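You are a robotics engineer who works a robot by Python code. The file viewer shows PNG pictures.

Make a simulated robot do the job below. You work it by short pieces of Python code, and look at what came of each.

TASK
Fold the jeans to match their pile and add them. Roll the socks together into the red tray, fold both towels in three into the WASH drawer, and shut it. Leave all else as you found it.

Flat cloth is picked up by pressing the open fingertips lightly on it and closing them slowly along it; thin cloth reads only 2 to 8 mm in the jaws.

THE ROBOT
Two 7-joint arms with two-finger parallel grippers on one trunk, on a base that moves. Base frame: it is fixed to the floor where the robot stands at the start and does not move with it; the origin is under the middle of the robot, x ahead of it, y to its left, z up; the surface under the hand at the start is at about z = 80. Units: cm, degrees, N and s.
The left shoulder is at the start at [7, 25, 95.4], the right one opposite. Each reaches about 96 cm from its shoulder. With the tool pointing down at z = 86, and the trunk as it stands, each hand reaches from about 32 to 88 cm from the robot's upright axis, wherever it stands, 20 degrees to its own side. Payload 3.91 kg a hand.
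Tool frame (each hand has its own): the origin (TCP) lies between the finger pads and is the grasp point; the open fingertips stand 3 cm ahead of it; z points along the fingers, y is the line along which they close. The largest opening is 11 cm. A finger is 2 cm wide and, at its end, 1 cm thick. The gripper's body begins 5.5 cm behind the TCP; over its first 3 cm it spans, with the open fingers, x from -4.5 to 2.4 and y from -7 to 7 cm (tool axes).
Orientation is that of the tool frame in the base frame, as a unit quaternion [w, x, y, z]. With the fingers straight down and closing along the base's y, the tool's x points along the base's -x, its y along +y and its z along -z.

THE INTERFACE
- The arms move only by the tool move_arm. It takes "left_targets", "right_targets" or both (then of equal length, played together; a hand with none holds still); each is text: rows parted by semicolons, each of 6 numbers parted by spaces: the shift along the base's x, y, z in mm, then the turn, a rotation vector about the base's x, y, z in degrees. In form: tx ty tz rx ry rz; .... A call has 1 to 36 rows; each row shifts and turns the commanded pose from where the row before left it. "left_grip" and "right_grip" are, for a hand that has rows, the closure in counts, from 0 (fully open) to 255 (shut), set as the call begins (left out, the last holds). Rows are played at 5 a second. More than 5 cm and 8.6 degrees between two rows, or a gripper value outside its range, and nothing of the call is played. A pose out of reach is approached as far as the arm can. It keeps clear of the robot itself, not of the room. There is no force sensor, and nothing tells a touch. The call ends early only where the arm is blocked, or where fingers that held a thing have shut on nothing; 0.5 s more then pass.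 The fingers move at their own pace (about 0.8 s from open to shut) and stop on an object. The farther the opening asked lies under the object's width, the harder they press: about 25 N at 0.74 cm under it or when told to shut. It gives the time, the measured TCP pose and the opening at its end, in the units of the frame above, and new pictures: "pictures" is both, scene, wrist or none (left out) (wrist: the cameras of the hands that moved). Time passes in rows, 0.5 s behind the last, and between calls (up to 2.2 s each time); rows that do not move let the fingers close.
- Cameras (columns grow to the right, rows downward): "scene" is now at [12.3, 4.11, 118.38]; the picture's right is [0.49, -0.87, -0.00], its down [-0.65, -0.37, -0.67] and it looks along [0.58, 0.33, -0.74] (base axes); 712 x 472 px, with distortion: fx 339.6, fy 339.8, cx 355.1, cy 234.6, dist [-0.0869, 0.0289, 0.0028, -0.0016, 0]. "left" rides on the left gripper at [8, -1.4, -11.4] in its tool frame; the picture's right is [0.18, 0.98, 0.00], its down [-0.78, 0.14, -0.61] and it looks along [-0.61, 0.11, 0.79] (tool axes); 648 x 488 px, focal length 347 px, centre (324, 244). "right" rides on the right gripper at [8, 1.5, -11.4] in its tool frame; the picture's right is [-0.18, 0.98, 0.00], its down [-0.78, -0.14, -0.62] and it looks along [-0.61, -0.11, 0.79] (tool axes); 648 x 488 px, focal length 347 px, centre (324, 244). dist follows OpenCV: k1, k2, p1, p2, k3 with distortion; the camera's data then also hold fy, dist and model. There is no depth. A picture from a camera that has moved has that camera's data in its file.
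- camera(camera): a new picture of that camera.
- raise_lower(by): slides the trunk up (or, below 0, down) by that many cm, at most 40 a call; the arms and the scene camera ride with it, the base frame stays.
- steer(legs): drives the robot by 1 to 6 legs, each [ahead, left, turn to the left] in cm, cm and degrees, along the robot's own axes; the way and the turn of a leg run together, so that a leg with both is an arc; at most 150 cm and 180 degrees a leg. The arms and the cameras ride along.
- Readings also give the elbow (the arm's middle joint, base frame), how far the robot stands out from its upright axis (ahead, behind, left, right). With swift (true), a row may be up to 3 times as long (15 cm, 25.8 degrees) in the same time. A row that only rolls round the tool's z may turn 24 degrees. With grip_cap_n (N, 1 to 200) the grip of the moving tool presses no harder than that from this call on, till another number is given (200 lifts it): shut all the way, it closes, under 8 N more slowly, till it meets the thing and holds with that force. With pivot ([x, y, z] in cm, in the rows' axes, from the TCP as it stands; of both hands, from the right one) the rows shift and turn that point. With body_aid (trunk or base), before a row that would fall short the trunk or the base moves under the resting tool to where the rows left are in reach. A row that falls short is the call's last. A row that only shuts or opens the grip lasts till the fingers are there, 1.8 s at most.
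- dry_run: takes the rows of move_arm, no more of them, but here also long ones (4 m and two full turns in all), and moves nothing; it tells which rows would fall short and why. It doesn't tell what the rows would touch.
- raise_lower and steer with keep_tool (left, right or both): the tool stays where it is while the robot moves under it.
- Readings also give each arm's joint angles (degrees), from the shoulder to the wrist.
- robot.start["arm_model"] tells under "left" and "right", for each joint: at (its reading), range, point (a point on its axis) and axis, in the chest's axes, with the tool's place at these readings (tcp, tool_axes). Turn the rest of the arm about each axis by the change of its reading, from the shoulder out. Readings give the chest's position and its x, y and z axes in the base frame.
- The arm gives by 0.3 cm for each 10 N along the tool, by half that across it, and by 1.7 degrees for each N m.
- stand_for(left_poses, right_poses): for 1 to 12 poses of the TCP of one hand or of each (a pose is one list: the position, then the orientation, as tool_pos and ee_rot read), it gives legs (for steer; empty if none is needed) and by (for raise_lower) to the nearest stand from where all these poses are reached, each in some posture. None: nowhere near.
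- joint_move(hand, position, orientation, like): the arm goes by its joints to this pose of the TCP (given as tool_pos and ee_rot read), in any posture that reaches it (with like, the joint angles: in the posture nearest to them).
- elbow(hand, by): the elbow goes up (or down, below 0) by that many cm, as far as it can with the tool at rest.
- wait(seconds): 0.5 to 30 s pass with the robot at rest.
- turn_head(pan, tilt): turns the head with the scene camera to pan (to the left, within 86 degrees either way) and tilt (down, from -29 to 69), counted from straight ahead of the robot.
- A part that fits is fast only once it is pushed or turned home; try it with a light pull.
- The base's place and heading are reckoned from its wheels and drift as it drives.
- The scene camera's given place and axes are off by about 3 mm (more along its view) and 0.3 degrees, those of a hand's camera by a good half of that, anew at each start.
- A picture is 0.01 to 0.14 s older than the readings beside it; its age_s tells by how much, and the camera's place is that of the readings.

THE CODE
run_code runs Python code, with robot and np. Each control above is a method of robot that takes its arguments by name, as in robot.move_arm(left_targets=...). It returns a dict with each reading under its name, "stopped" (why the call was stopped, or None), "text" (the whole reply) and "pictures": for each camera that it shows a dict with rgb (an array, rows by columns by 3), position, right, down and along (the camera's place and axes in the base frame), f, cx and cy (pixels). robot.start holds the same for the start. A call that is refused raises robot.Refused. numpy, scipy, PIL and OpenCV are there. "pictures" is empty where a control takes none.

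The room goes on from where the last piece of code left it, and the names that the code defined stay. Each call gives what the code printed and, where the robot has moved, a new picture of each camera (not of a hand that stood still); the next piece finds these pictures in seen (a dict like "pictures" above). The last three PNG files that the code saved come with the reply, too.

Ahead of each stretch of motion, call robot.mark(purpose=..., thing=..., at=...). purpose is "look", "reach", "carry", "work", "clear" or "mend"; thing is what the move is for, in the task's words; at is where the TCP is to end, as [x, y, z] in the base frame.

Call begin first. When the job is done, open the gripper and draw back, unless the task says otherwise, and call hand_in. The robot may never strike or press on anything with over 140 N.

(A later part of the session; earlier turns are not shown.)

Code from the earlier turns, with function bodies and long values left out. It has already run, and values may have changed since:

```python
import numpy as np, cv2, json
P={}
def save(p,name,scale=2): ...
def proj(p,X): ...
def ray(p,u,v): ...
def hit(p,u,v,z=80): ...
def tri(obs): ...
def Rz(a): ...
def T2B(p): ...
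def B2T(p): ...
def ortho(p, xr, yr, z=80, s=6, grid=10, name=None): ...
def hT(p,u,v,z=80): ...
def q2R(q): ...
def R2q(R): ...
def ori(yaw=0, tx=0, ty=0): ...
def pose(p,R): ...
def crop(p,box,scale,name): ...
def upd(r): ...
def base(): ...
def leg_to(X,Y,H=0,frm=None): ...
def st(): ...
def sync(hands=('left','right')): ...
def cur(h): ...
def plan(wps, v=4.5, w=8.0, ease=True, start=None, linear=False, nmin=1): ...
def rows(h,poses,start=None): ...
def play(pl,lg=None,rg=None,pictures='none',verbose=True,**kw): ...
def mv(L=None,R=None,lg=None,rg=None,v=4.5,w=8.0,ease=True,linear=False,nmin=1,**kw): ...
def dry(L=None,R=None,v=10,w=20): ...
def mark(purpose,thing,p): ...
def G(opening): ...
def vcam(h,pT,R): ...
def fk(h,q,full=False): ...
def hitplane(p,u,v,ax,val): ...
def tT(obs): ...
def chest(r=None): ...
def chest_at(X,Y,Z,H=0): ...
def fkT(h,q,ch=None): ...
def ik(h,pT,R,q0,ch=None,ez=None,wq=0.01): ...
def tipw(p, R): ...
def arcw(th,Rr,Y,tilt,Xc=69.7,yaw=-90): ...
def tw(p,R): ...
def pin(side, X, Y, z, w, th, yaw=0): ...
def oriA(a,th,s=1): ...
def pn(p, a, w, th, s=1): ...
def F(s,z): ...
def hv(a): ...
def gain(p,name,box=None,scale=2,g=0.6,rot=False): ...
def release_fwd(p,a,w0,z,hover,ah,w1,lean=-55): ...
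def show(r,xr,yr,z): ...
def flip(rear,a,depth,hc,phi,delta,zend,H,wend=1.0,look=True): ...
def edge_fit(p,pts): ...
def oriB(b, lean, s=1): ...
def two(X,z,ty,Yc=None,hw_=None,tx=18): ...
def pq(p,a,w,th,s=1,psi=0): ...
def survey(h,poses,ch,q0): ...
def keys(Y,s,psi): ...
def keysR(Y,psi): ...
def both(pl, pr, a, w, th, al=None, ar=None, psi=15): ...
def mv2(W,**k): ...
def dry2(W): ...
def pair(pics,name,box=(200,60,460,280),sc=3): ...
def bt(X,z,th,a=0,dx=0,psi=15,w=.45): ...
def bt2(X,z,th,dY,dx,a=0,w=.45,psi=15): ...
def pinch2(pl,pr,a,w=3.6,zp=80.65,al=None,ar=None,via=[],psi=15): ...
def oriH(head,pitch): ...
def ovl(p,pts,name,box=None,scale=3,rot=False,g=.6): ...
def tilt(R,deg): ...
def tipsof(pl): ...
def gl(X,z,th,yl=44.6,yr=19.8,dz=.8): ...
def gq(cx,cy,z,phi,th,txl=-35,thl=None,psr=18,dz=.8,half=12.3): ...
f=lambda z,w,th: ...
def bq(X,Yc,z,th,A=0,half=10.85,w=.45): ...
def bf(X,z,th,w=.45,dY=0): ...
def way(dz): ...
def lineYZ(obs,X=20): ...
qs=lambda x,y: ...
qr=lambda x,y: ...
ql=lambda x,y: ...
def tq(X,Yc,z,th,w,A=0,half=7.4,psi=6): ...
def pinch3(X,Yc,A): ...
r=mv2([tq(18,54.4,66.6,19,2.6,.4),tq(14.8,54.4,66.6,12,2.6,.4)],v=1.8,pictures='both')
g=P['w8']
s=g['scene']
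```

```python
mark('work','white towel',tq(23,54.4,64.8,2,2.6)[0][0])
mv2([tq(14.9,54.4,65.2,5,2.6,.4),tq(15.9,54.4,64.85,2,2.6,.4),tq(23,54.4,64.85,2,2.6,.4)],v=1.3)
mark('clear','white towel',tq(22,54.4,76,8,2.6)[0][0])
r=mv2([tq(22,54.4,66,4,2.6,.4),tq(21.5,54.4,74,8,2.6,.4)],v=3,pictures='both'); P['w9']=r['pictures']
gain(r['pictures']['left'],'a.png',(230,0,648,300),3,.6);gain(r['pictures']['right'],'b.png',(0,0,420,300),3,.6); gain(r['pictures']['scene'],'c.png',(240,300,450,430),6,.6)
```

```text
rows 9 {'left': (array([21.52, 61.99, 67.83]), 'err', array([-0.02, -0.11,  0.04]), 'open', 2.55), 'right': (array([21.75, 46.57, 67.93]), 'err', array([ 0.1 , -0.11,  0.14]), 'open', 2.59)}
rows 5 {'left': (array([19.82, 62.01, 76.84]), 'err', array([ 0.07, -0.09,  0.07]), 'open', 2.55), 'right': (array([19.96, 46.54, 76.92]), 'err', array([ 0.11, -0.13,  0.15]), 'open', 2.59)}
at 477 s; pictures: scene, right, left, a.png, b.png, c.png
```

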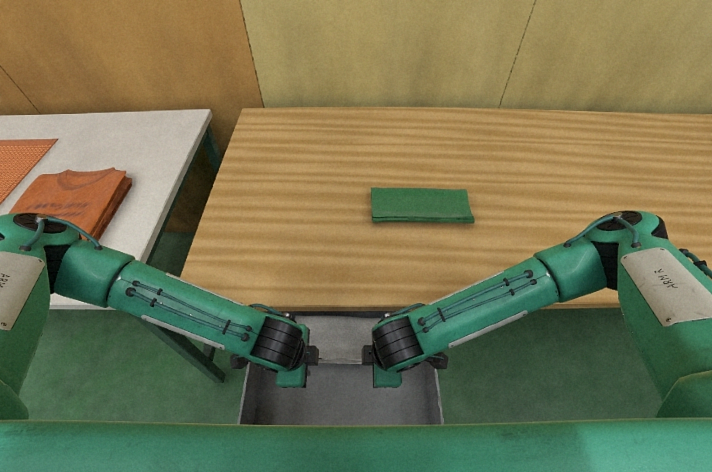

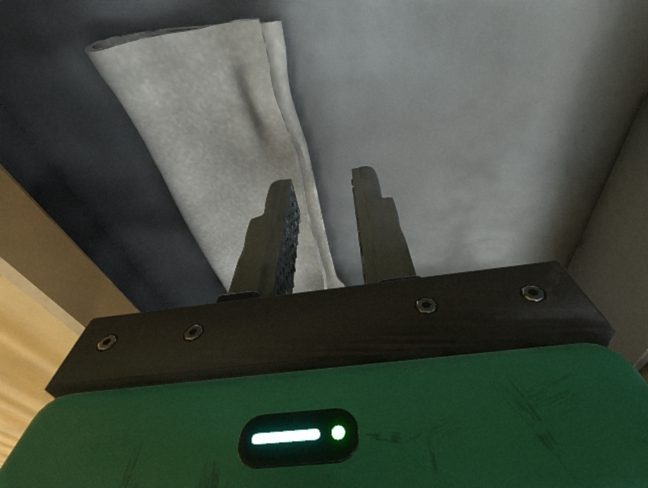

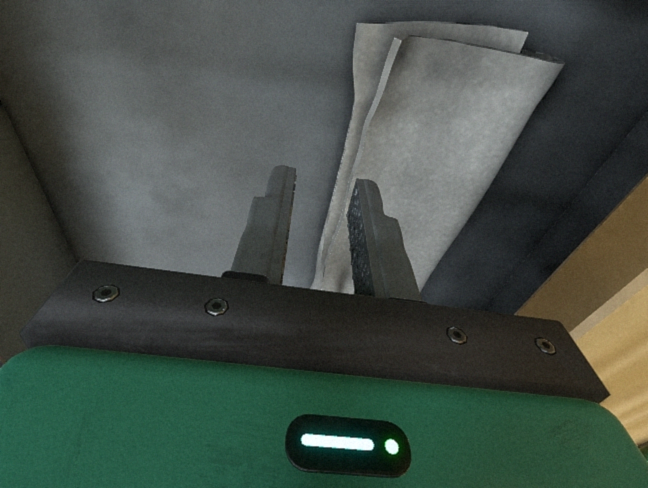

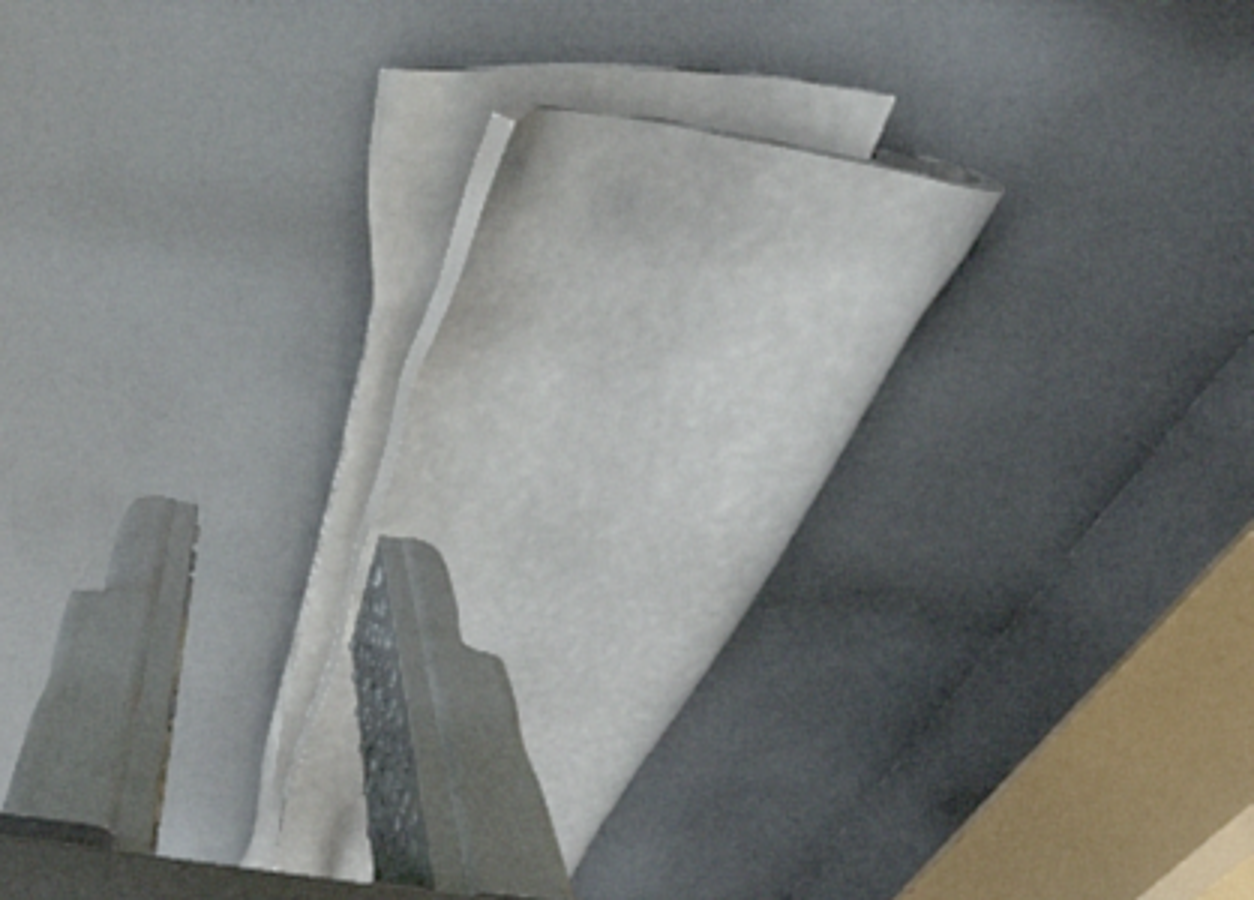

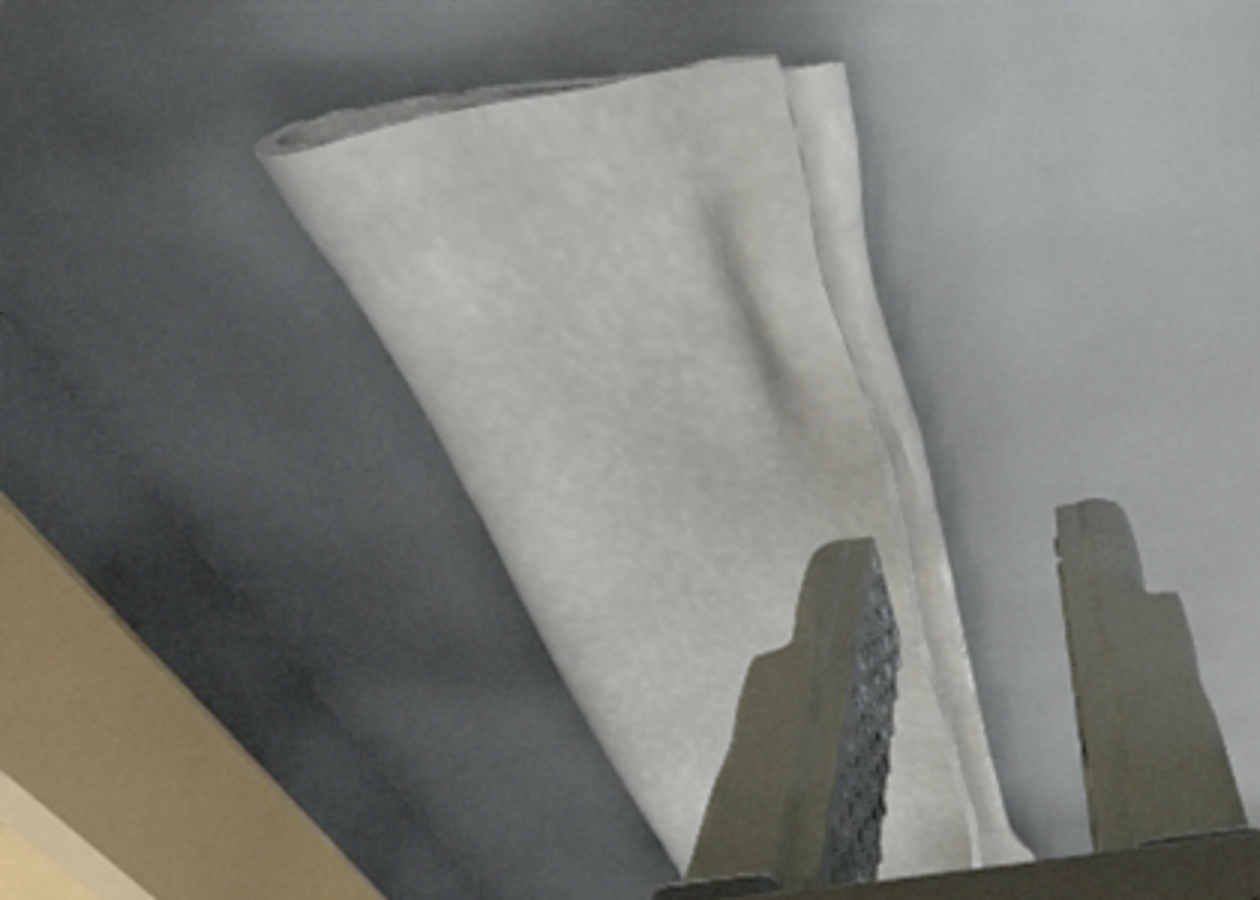

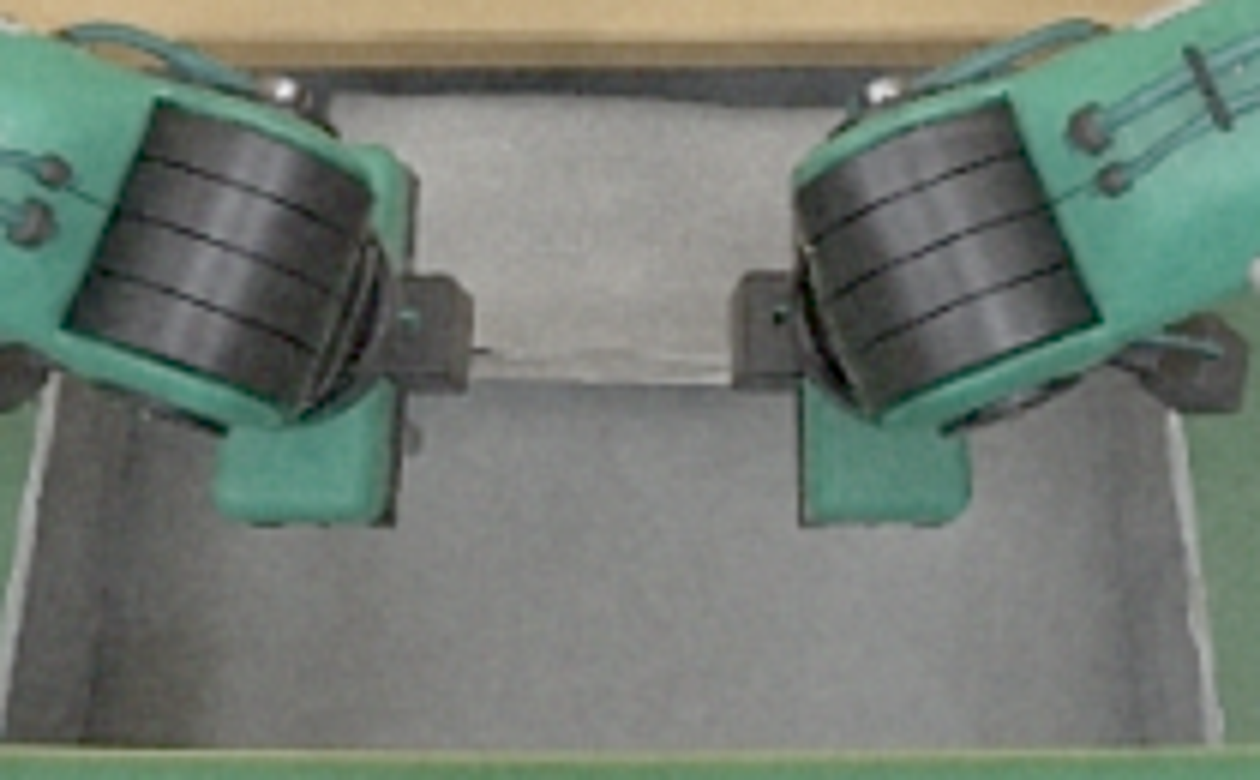

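```python
PRE=tq(58.9,33.9,85,10,5.0,0)
mark('reach','green towel',tq(58.9,33.9,81.25,10,5.0,0)[0][0])
W=[tq(23,53.5,83,10,4),tq(33,47,88.5,10,5),tq(50,37,88,10,5),PRE]
if dry2(W):
    r=mv2(W,lg=G(5.0),rg=G(5.0),pictures='both'); st(); P['v1']=r['pictures']
    gain(r['pictures']['left'],'a.png',(160,0,560,300),3,.6);gain(r['pictures']['right'],'b.png',(90,0,490,300),3,.6); gain(r['pictures']['scene'],'c.png',(240,290,450,430),6,.6)
```

```text
dry n= 11 every row is in reach
rows 13 {'left': (array([55.97, 41.51, 87.47]), 'err', array([ 0.05, -0.1 , -0.03]), 'open', 5.05), 'right': (array([56.05, 26.07, 87.59]), 'err', array([ 0.13, -0.12,  0.09]), 'open', 4.99)}
left [55.97 41.51 87.47] z [ 0.17 -0.1  -0.98] y [0.99 0.   0.17] open 5.05 q [76.8, -4.3, -101.3, 49.8, 80.8, -63.2, -33.1] elb [ 30.3   71.58 116.9 ]
right [56.05 26.07 87.59] z [ 0.17  0.11 -0.98] y [-0.99 -0.   -0.17] open 4.99 q [81.6, 37.6, -106.7, 75.9, 86.5, -55.5, -49.4] elb [ 25.02   3.59 120.99]
base [-15.26  50.98   0.4 ] chest z 126.34 t 481.2 stopped None
at 481 s; pictures: scene, right, left, a.png, b.png, c.png
```

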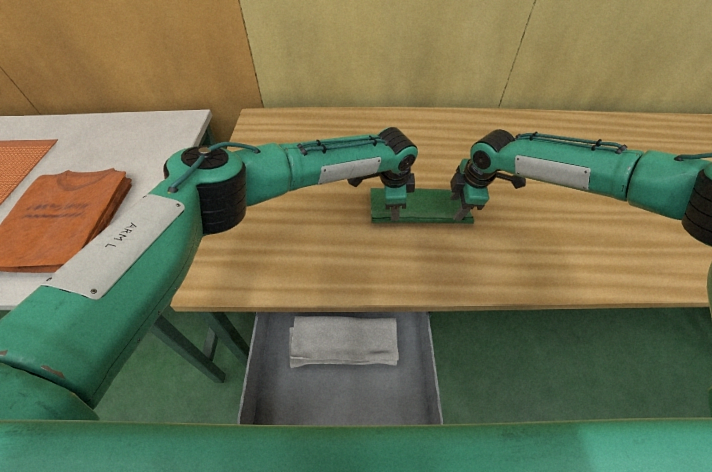

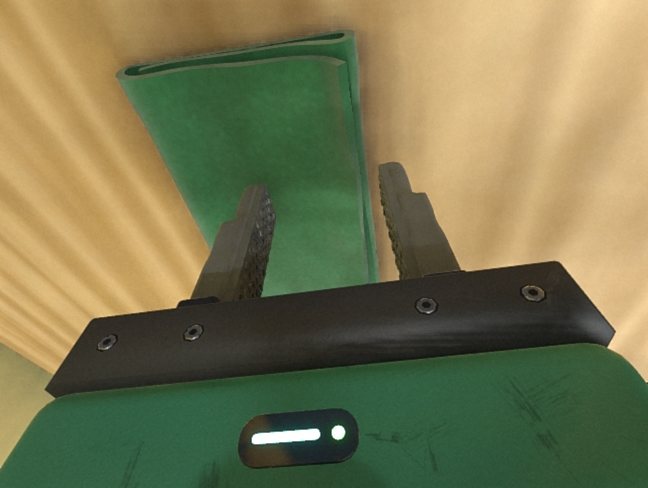

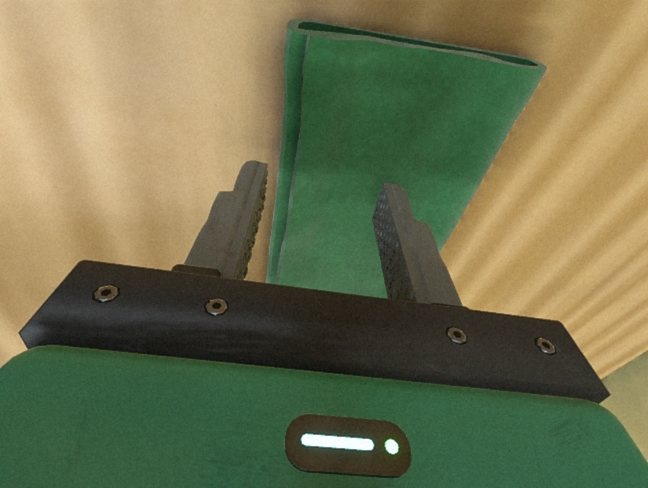

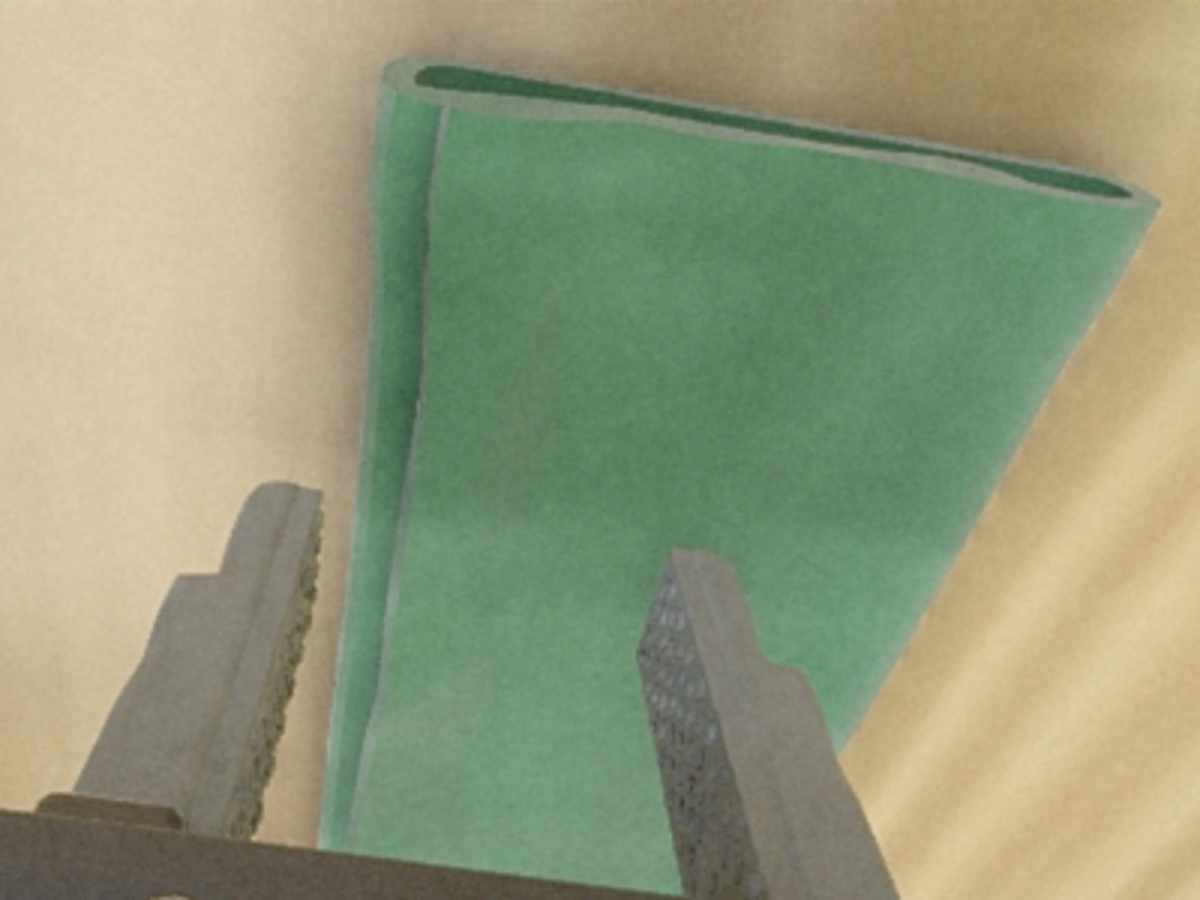

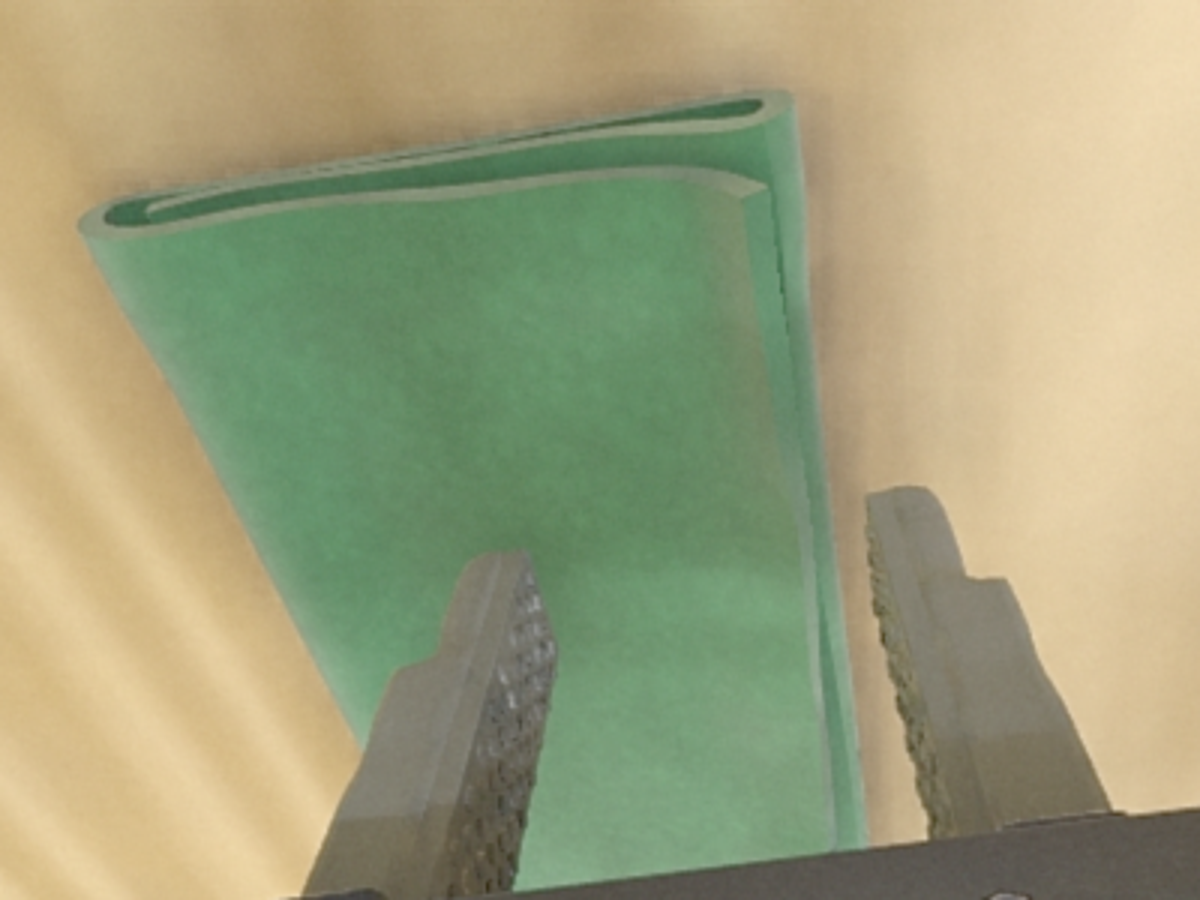

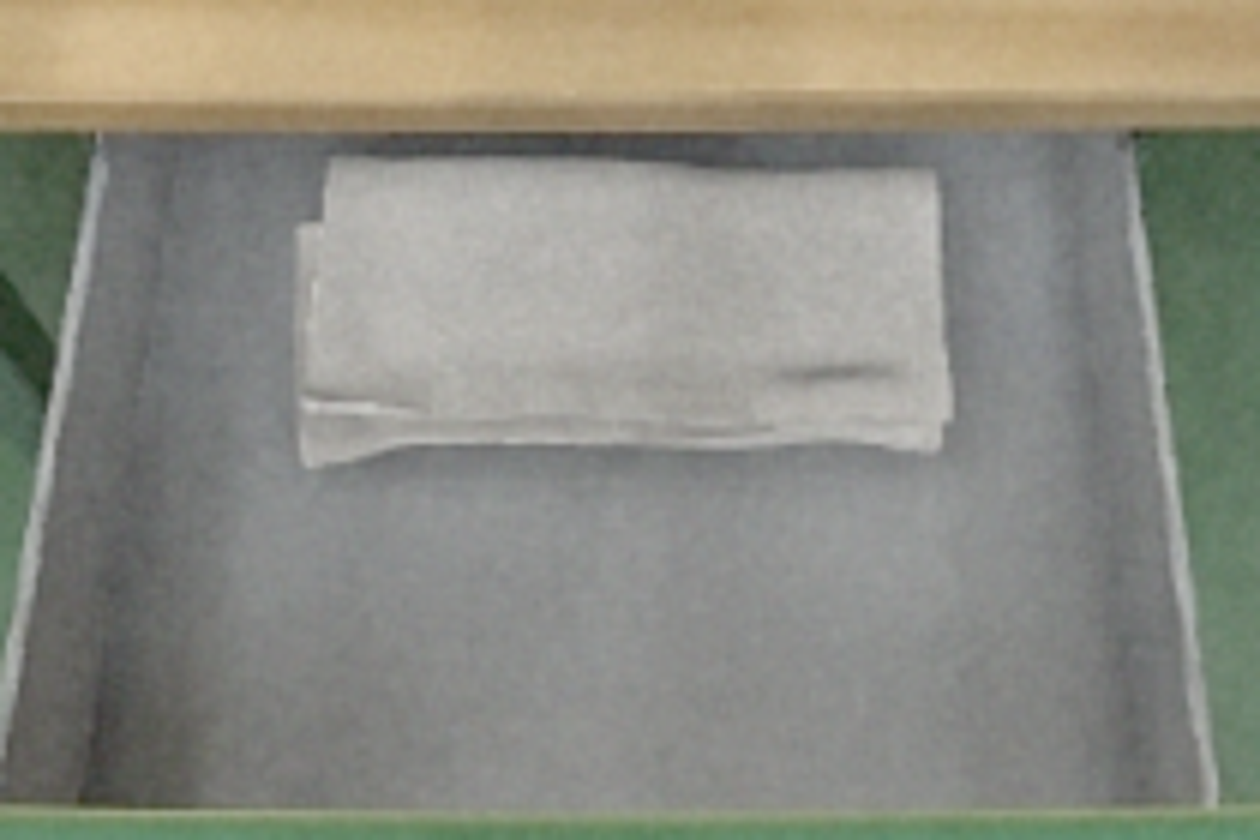

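```python
g=P['v1']
nl=[hT(g['left'],u,v,80.9) for u,v in [(287,25),(280,150),(267,275)]]; nr=[hT(g['right'],u,v,80.9) for u,v in [(355,33),(365,150),(378,278)]]
print(nl,nr); print('far',hT(g['left'],546,68,81),hT(g['right'],116,76,81))
X=(nl[1][0]+nr[1][0])/2+4.15; A=-np.degrees(np.arctan2(nl[1][0]-nr[1][0],nl[1][1]-nr[1][1])); Yc=(nl[0][1]+nr[0][1])/2; print(X,Yc,A)
assert abs(X-58.9)<.8 and abs(A)<3 and abs(Yc-33.9)<.8
r=pinch3(X,Yc,A); st(); P['v2']=r['pictures']; GX,GY,GA=X,Yc,A
gain(r['pictures']['left'],'a.png',(160,0,560,300),3,.6);gain(r['pictures']['right'],'b.png',(90,0,490,300),3,.6)
```

```text
[array([54.46, 46.94, 80.9 ]), array([54.7 , 41.14, 80.9 ]), array([54.69, 30.9 , 80.9 ])] [array([54.83, 21.  , 80.9 ]), array([54.92, 26.59, 80.9 ]), array([54.96, 37.4 , 80.9 ])]
far [67.48 46.98 81.  ] [67.08 21.21 81.  ]
58.96351557303613 33.97149058069862 0.873810716813069
rows 1 {'left': (array([55.93, 41.5 , 85.51]), 'err', array([ 0.07, -0.14,  0.01]), 'open', 5.05), 'right': (array([56.08, 26.06, 85.6 ]), 'err', array([-0.03, -0.15,  0.1 ]), 'open', 4.99)}
rows 2 {'left': (array([55.93, 41.53, 83.84]), 'err', array([ 0.06, -0.11,  0.09]), 'open', 5.05), 'right': (array([56.14, 26.08, 83.79]), 'err', array([ 0.04, -0.13,  0.04]), 'open', 4.99)}
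rows 1 {'left': (array([56.47, 41.55, 83.76]), 'err', array([-0.03, -0.1 ,  0.01]), 'open', 3.23), 'right': (array([56.72, 26.11, 83.83]), 'err', array([-0.01, -0.11,  0.08]), 'open', 3.41)}
rows 1 {'left': (array([56.77, 41.56, 83.72]), 'err', array([-0.02, -0.09, -0.03]), 'open', 2.26), 'right': (array([57.06, 26.1 , 83.81]), 'err', array([ 0.04, -0.13,  0.06]), 'open', 2.12)}
rows 2 {'left': (array([56.86, 41.59, 83.78]), 'err', array([-0.01, -0.06,  0.04]), 'open', 0.77), 'right': (array([57.1 , 26.15, 83.87]), 'err', array([-0.01, -0.08,  0.13]), 'open', 1.17)}
left [56.86 41.59 83.78] z [ 0.45 -0.1  -0.89] y [0.89 0.01 0.45] open 0.77 q [75.9, -3.1, -110.1, 56.7, 61.3, -50.7, -14.3] elb [ 30.16  72.48 115.9 ]
right [57.1  26.15 83.87] z [ 0.45  0.12 -0.89] y [-0.89 -0.01 -0.45] open 1.17 q [79.0, 39.0, -111.7, 80.5, 63.0, -38.3, -32.2] elb [ 24.12   2.75 119.4 ]
base [-15.26  50.98   0.4 ] chest z 126.27 t 486.5 stopped None
at 487 s; pictures: scene, right, left, a.png, b.png
```

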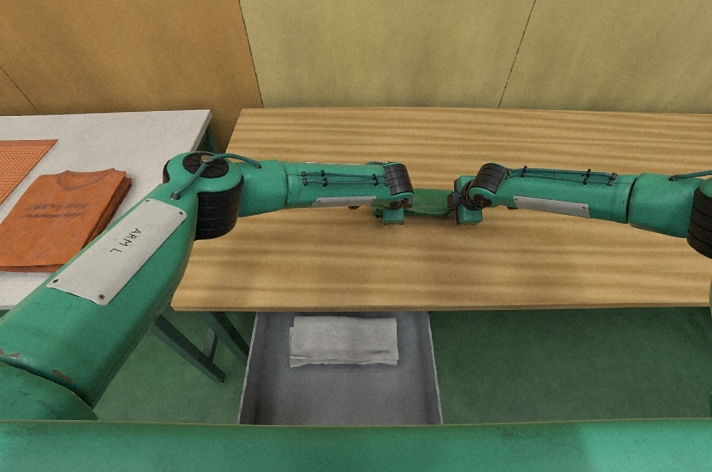

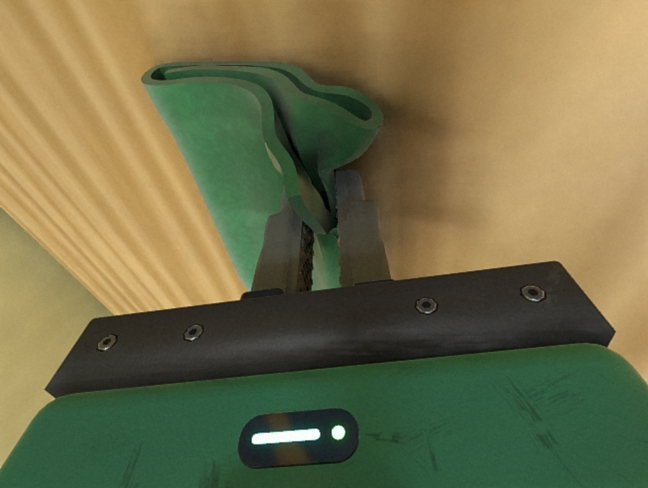

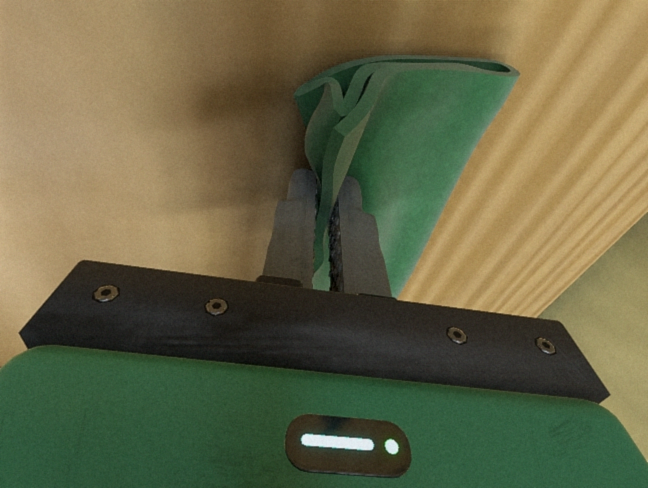

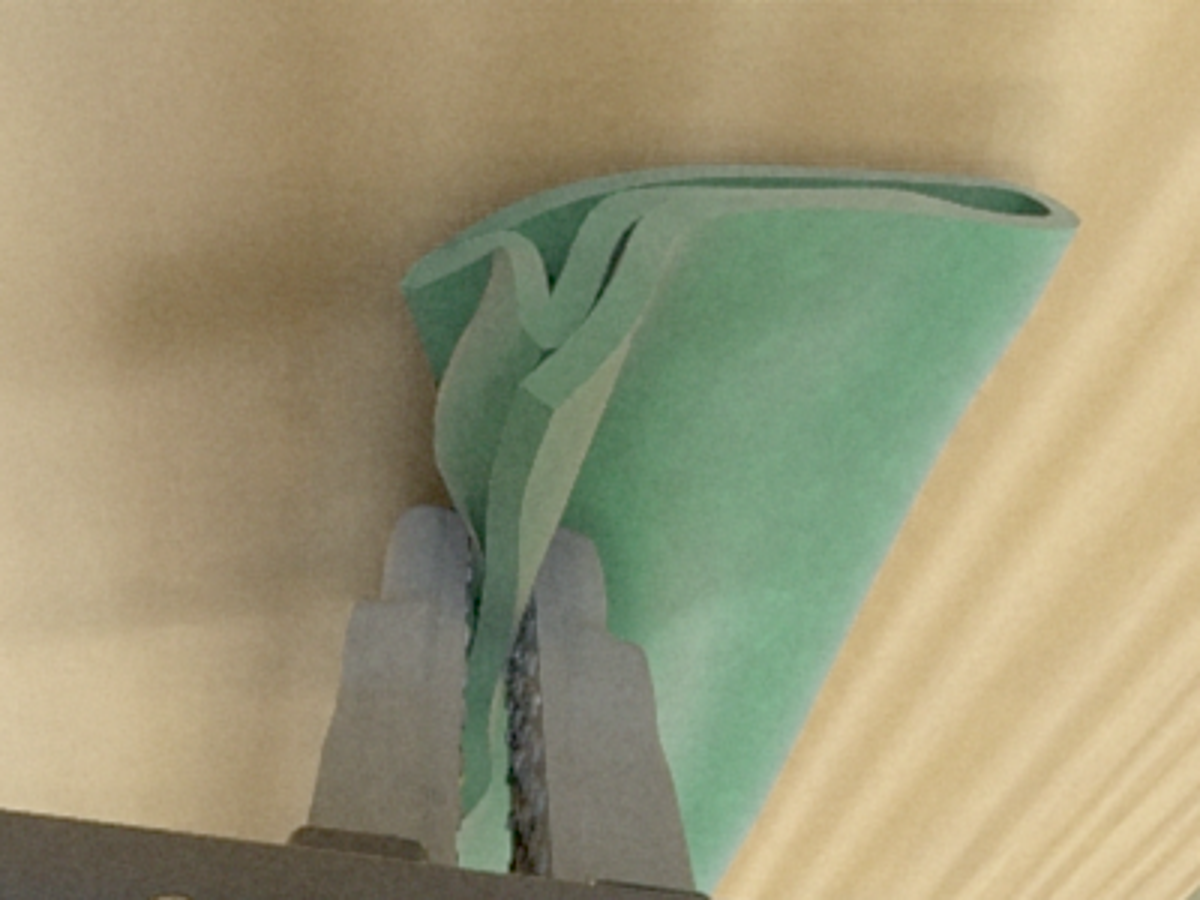

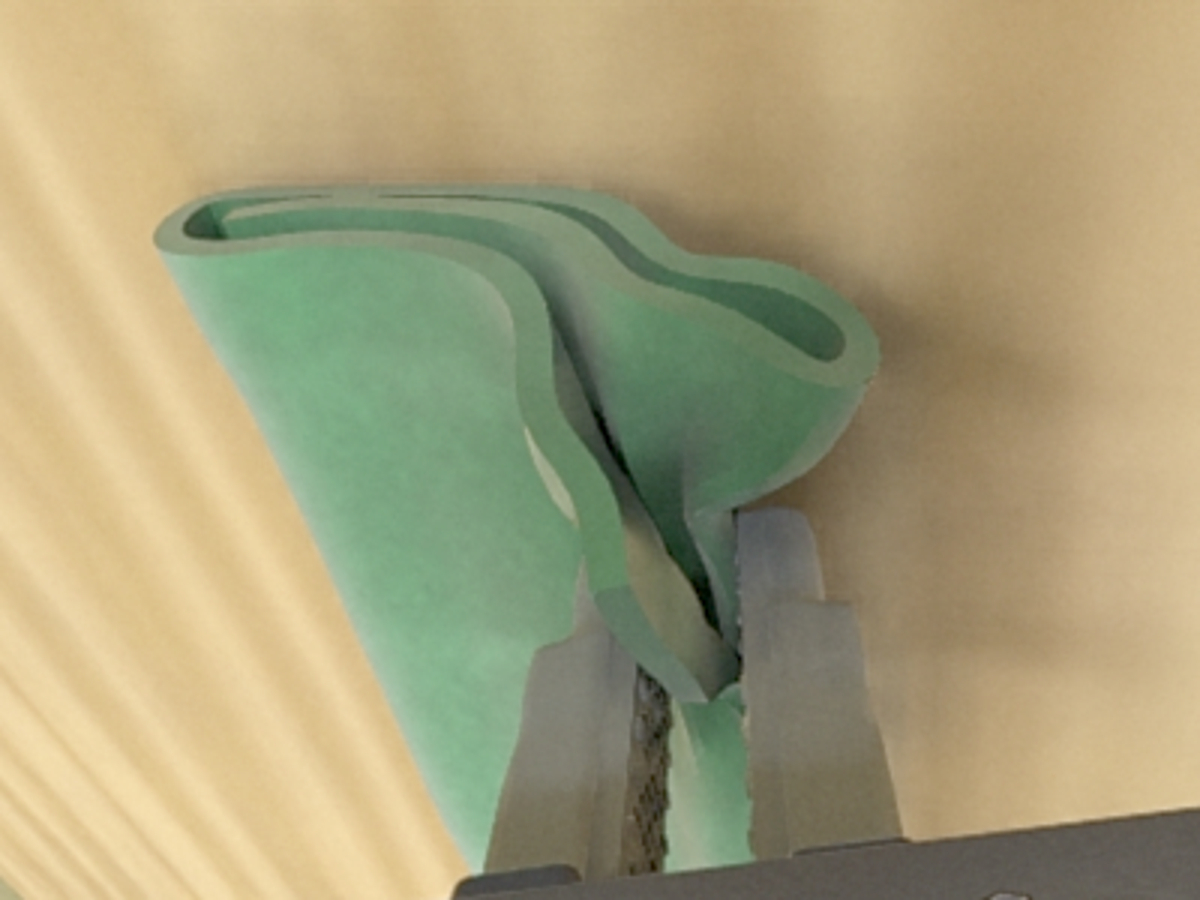

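```python
mark('carry','green towel',tq(13.2,54.4,66.2,10,.9)[0][0])
r=mv2([tq(GX+.5,GY+.05,84,28,.9,GA),tq(GX+.6,GY+.4,88,30,.9,GA)],v=2,pictures='both'); st(); P['v3']=r['pictures']
gain(r['pictures']['left'],'a.png',(160,0,520,300),3,.6);gain(r['pictures']['right'],'b.png',(130,0,490,300),3,.6)
```

```text
rows 5 {'left': (array([57.53, 42.02, 90.3 ]), 'err', array([-0.03, -0.03, -0.06]), 'open', 0.75), 'right': (array([57.87, 26.52, 90.37]), 'err', array([ 0.07, -0.11,  0.01]), 'open', 1.16)}
left [57.53 42.02 90.3 ] z [ 0.49 -0.1  -0.86] y [0.87 0.02 0.5 ] open 0.75 q [82.2, -0.2, -109.5, 64.4, 60.9, -53.9, -10.8] elb [ 31.27  74.54 120.2 ]
right [57.87 26.52 90.37] z [ 0.49  0.12 -0.86] y [-0.87 -0.01 -0.49] open 1.16 q [83.8, 41.8, -109.5, 86.2, 62.2, -42.6, -31.1] elb [ 23.38   1.19 122.2 ]
base [-15.26  50.98   0.4 ] chest z 126.25 t 487.9 stopped None
at 488 s; pictures: scene, right, left, a.png, b.png
```

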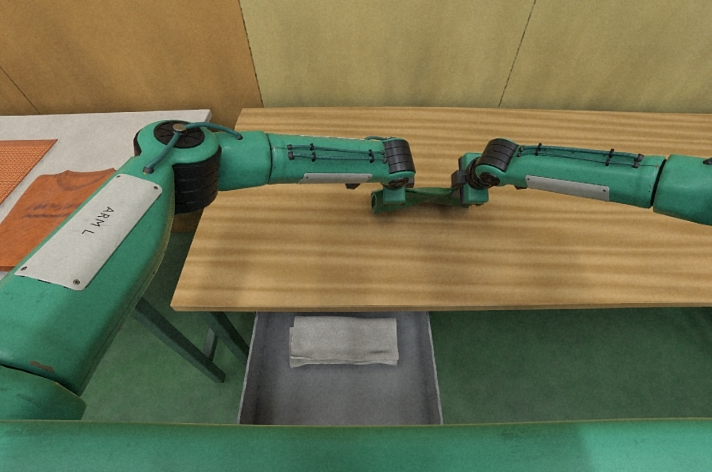

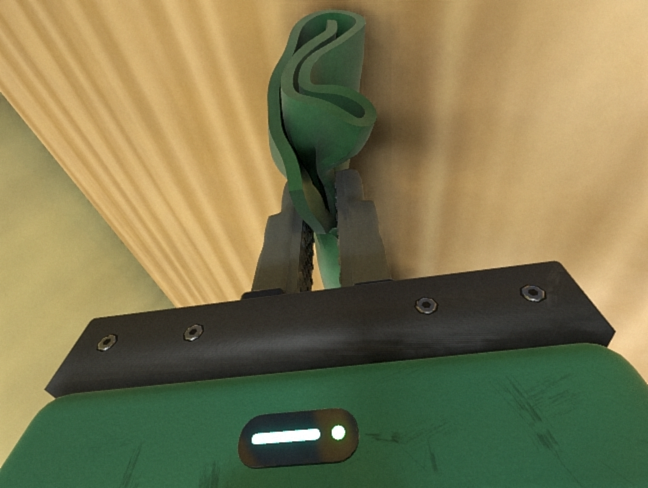

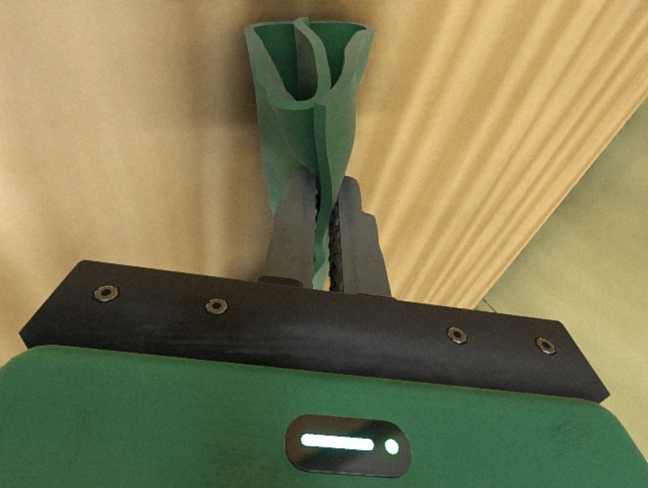

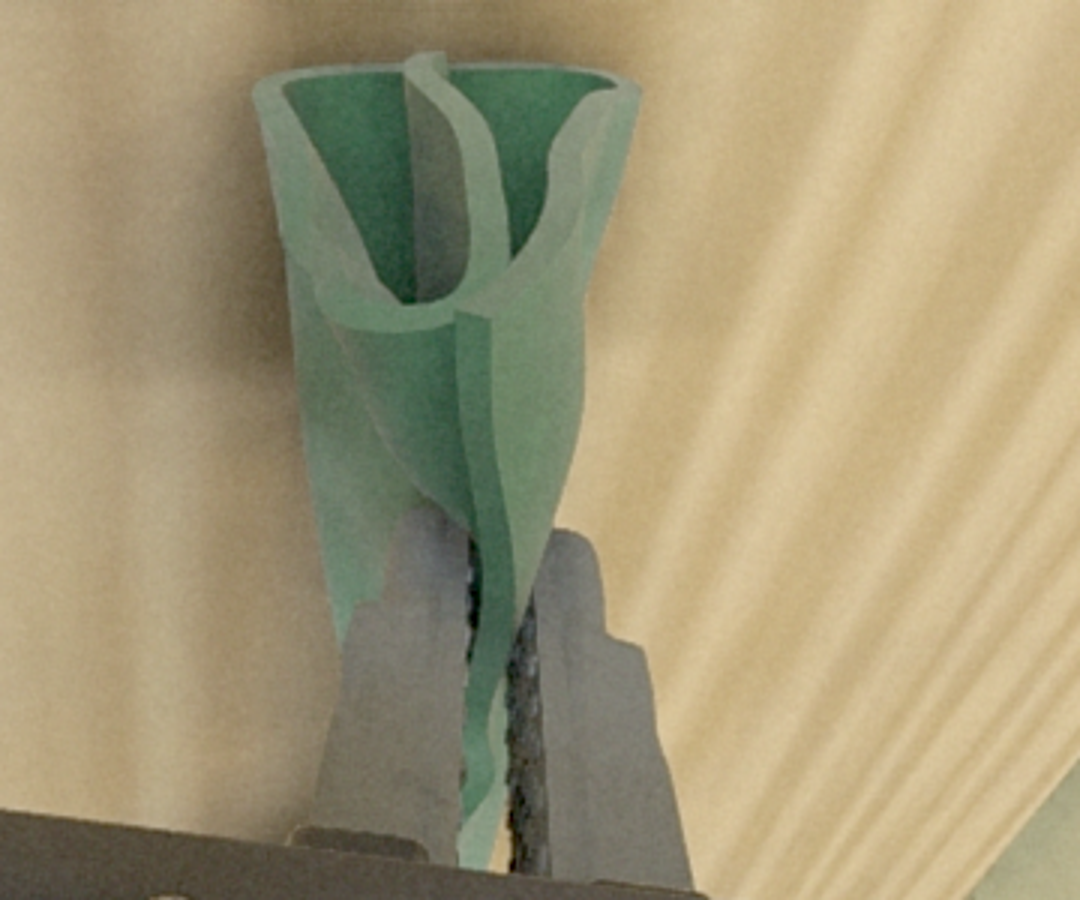

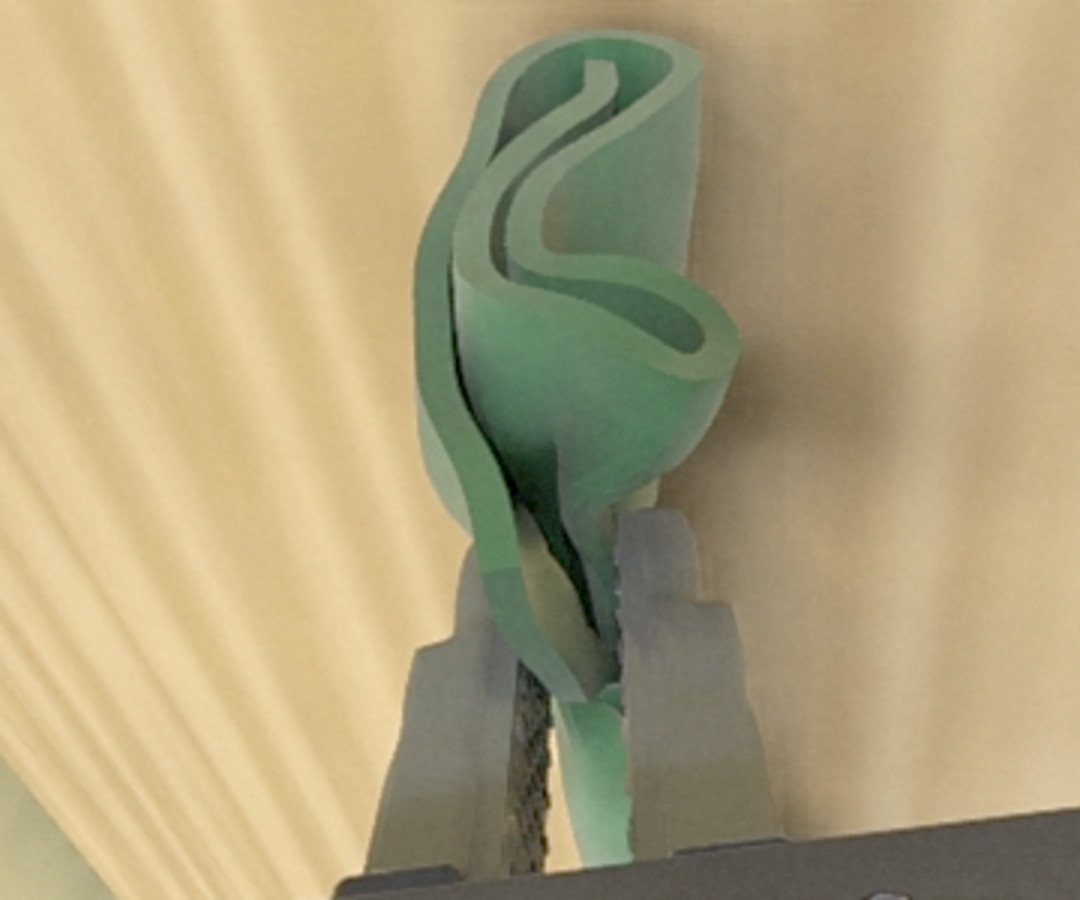

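```python
W=[tq(55.5,37,93,30,.9,.7),tq(38,49,93.5,30,.9,.4),tq(24,54.4,90,30,.9,.4),tq(20.6,54.4,81,30,.9,.4),tq(20.6,54.4,74.3,30,.9,.4)]
W2=[tq(19.4,54.4,72.6,29,.9,.4),tq(16.7,54.4,70.9,25,.9,.4),tq(14.3,54.4,69.3,19,.9,.4)]
W3=[tq(13.5,54.4,67.6,14,.9,.4),tq(13.1,54.4,66.2,12,.9,.4),tq(10.5,54.4,66.5,-8,2.6,.4),tq(7.5,54.4,66.6,-25,2.6,.4),tq(9,54.4,76,-20,2.6,.4)]
dry2(W+W2+W3)
if dry2(W+W2):
    mv2(W,v=3.5)
    r=mv2(W2,v=1.8,pictures='both'); st(); P['v4']=r['pictures']
    gain(r['pictures']['left'],'a.png',(160,0,560,300),3,.6);gain(r['pictures']['right'],'b.png',(90,0,490,300),3,.6)
```

```text
dry n= 22 every row is in reach
dry n= 14 every row is in reach
rows 19 {'left': (array([18.65, 61.97, 76.65]), 'err', array([-0.02, -0.13, -0.01]), 'open', 0.75), 'right': (array([18.81, 46.56, 76.78]), 'err', array([ 0.04, -0.11,  0.12]), 'open', 1.15)}
rows 6 {'left': (array([12.83, 62.03, 71.96]), 'err', array([-0.02, -0.07, -0.01]), 'open', 0.74), 'right': (array([12.94, 46.53, 72.12]), 'err', array([-0.02, -0.14,  0.15]), 'open', 1.15)}
left [12.83 62.03 71.96] z [ 0.32 -0.11 -0.94] y [0.95 0.01 0.32] open 0.74 q [51.9, 32.2, -124.5, 121.7, 8.6, -72.8, 27.3] elb [ 18.1   96.27 104.  ]
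right [12.94 46.53 72.12] z [ 0.32  0.11 -0.94] y [-0.95 -0.01 -0.33] open 1.15 q [54.5, 20.7, -126.4, 118.2, 13.8, -76.5, 33.9] elb [ 22.69  13.85 103.31]
base [-15.26  50.98   0.4 ] chest z 126.28 t 494.6 stopped None
at 495 s; pictures: scene, right, left, a.png, b.png
```

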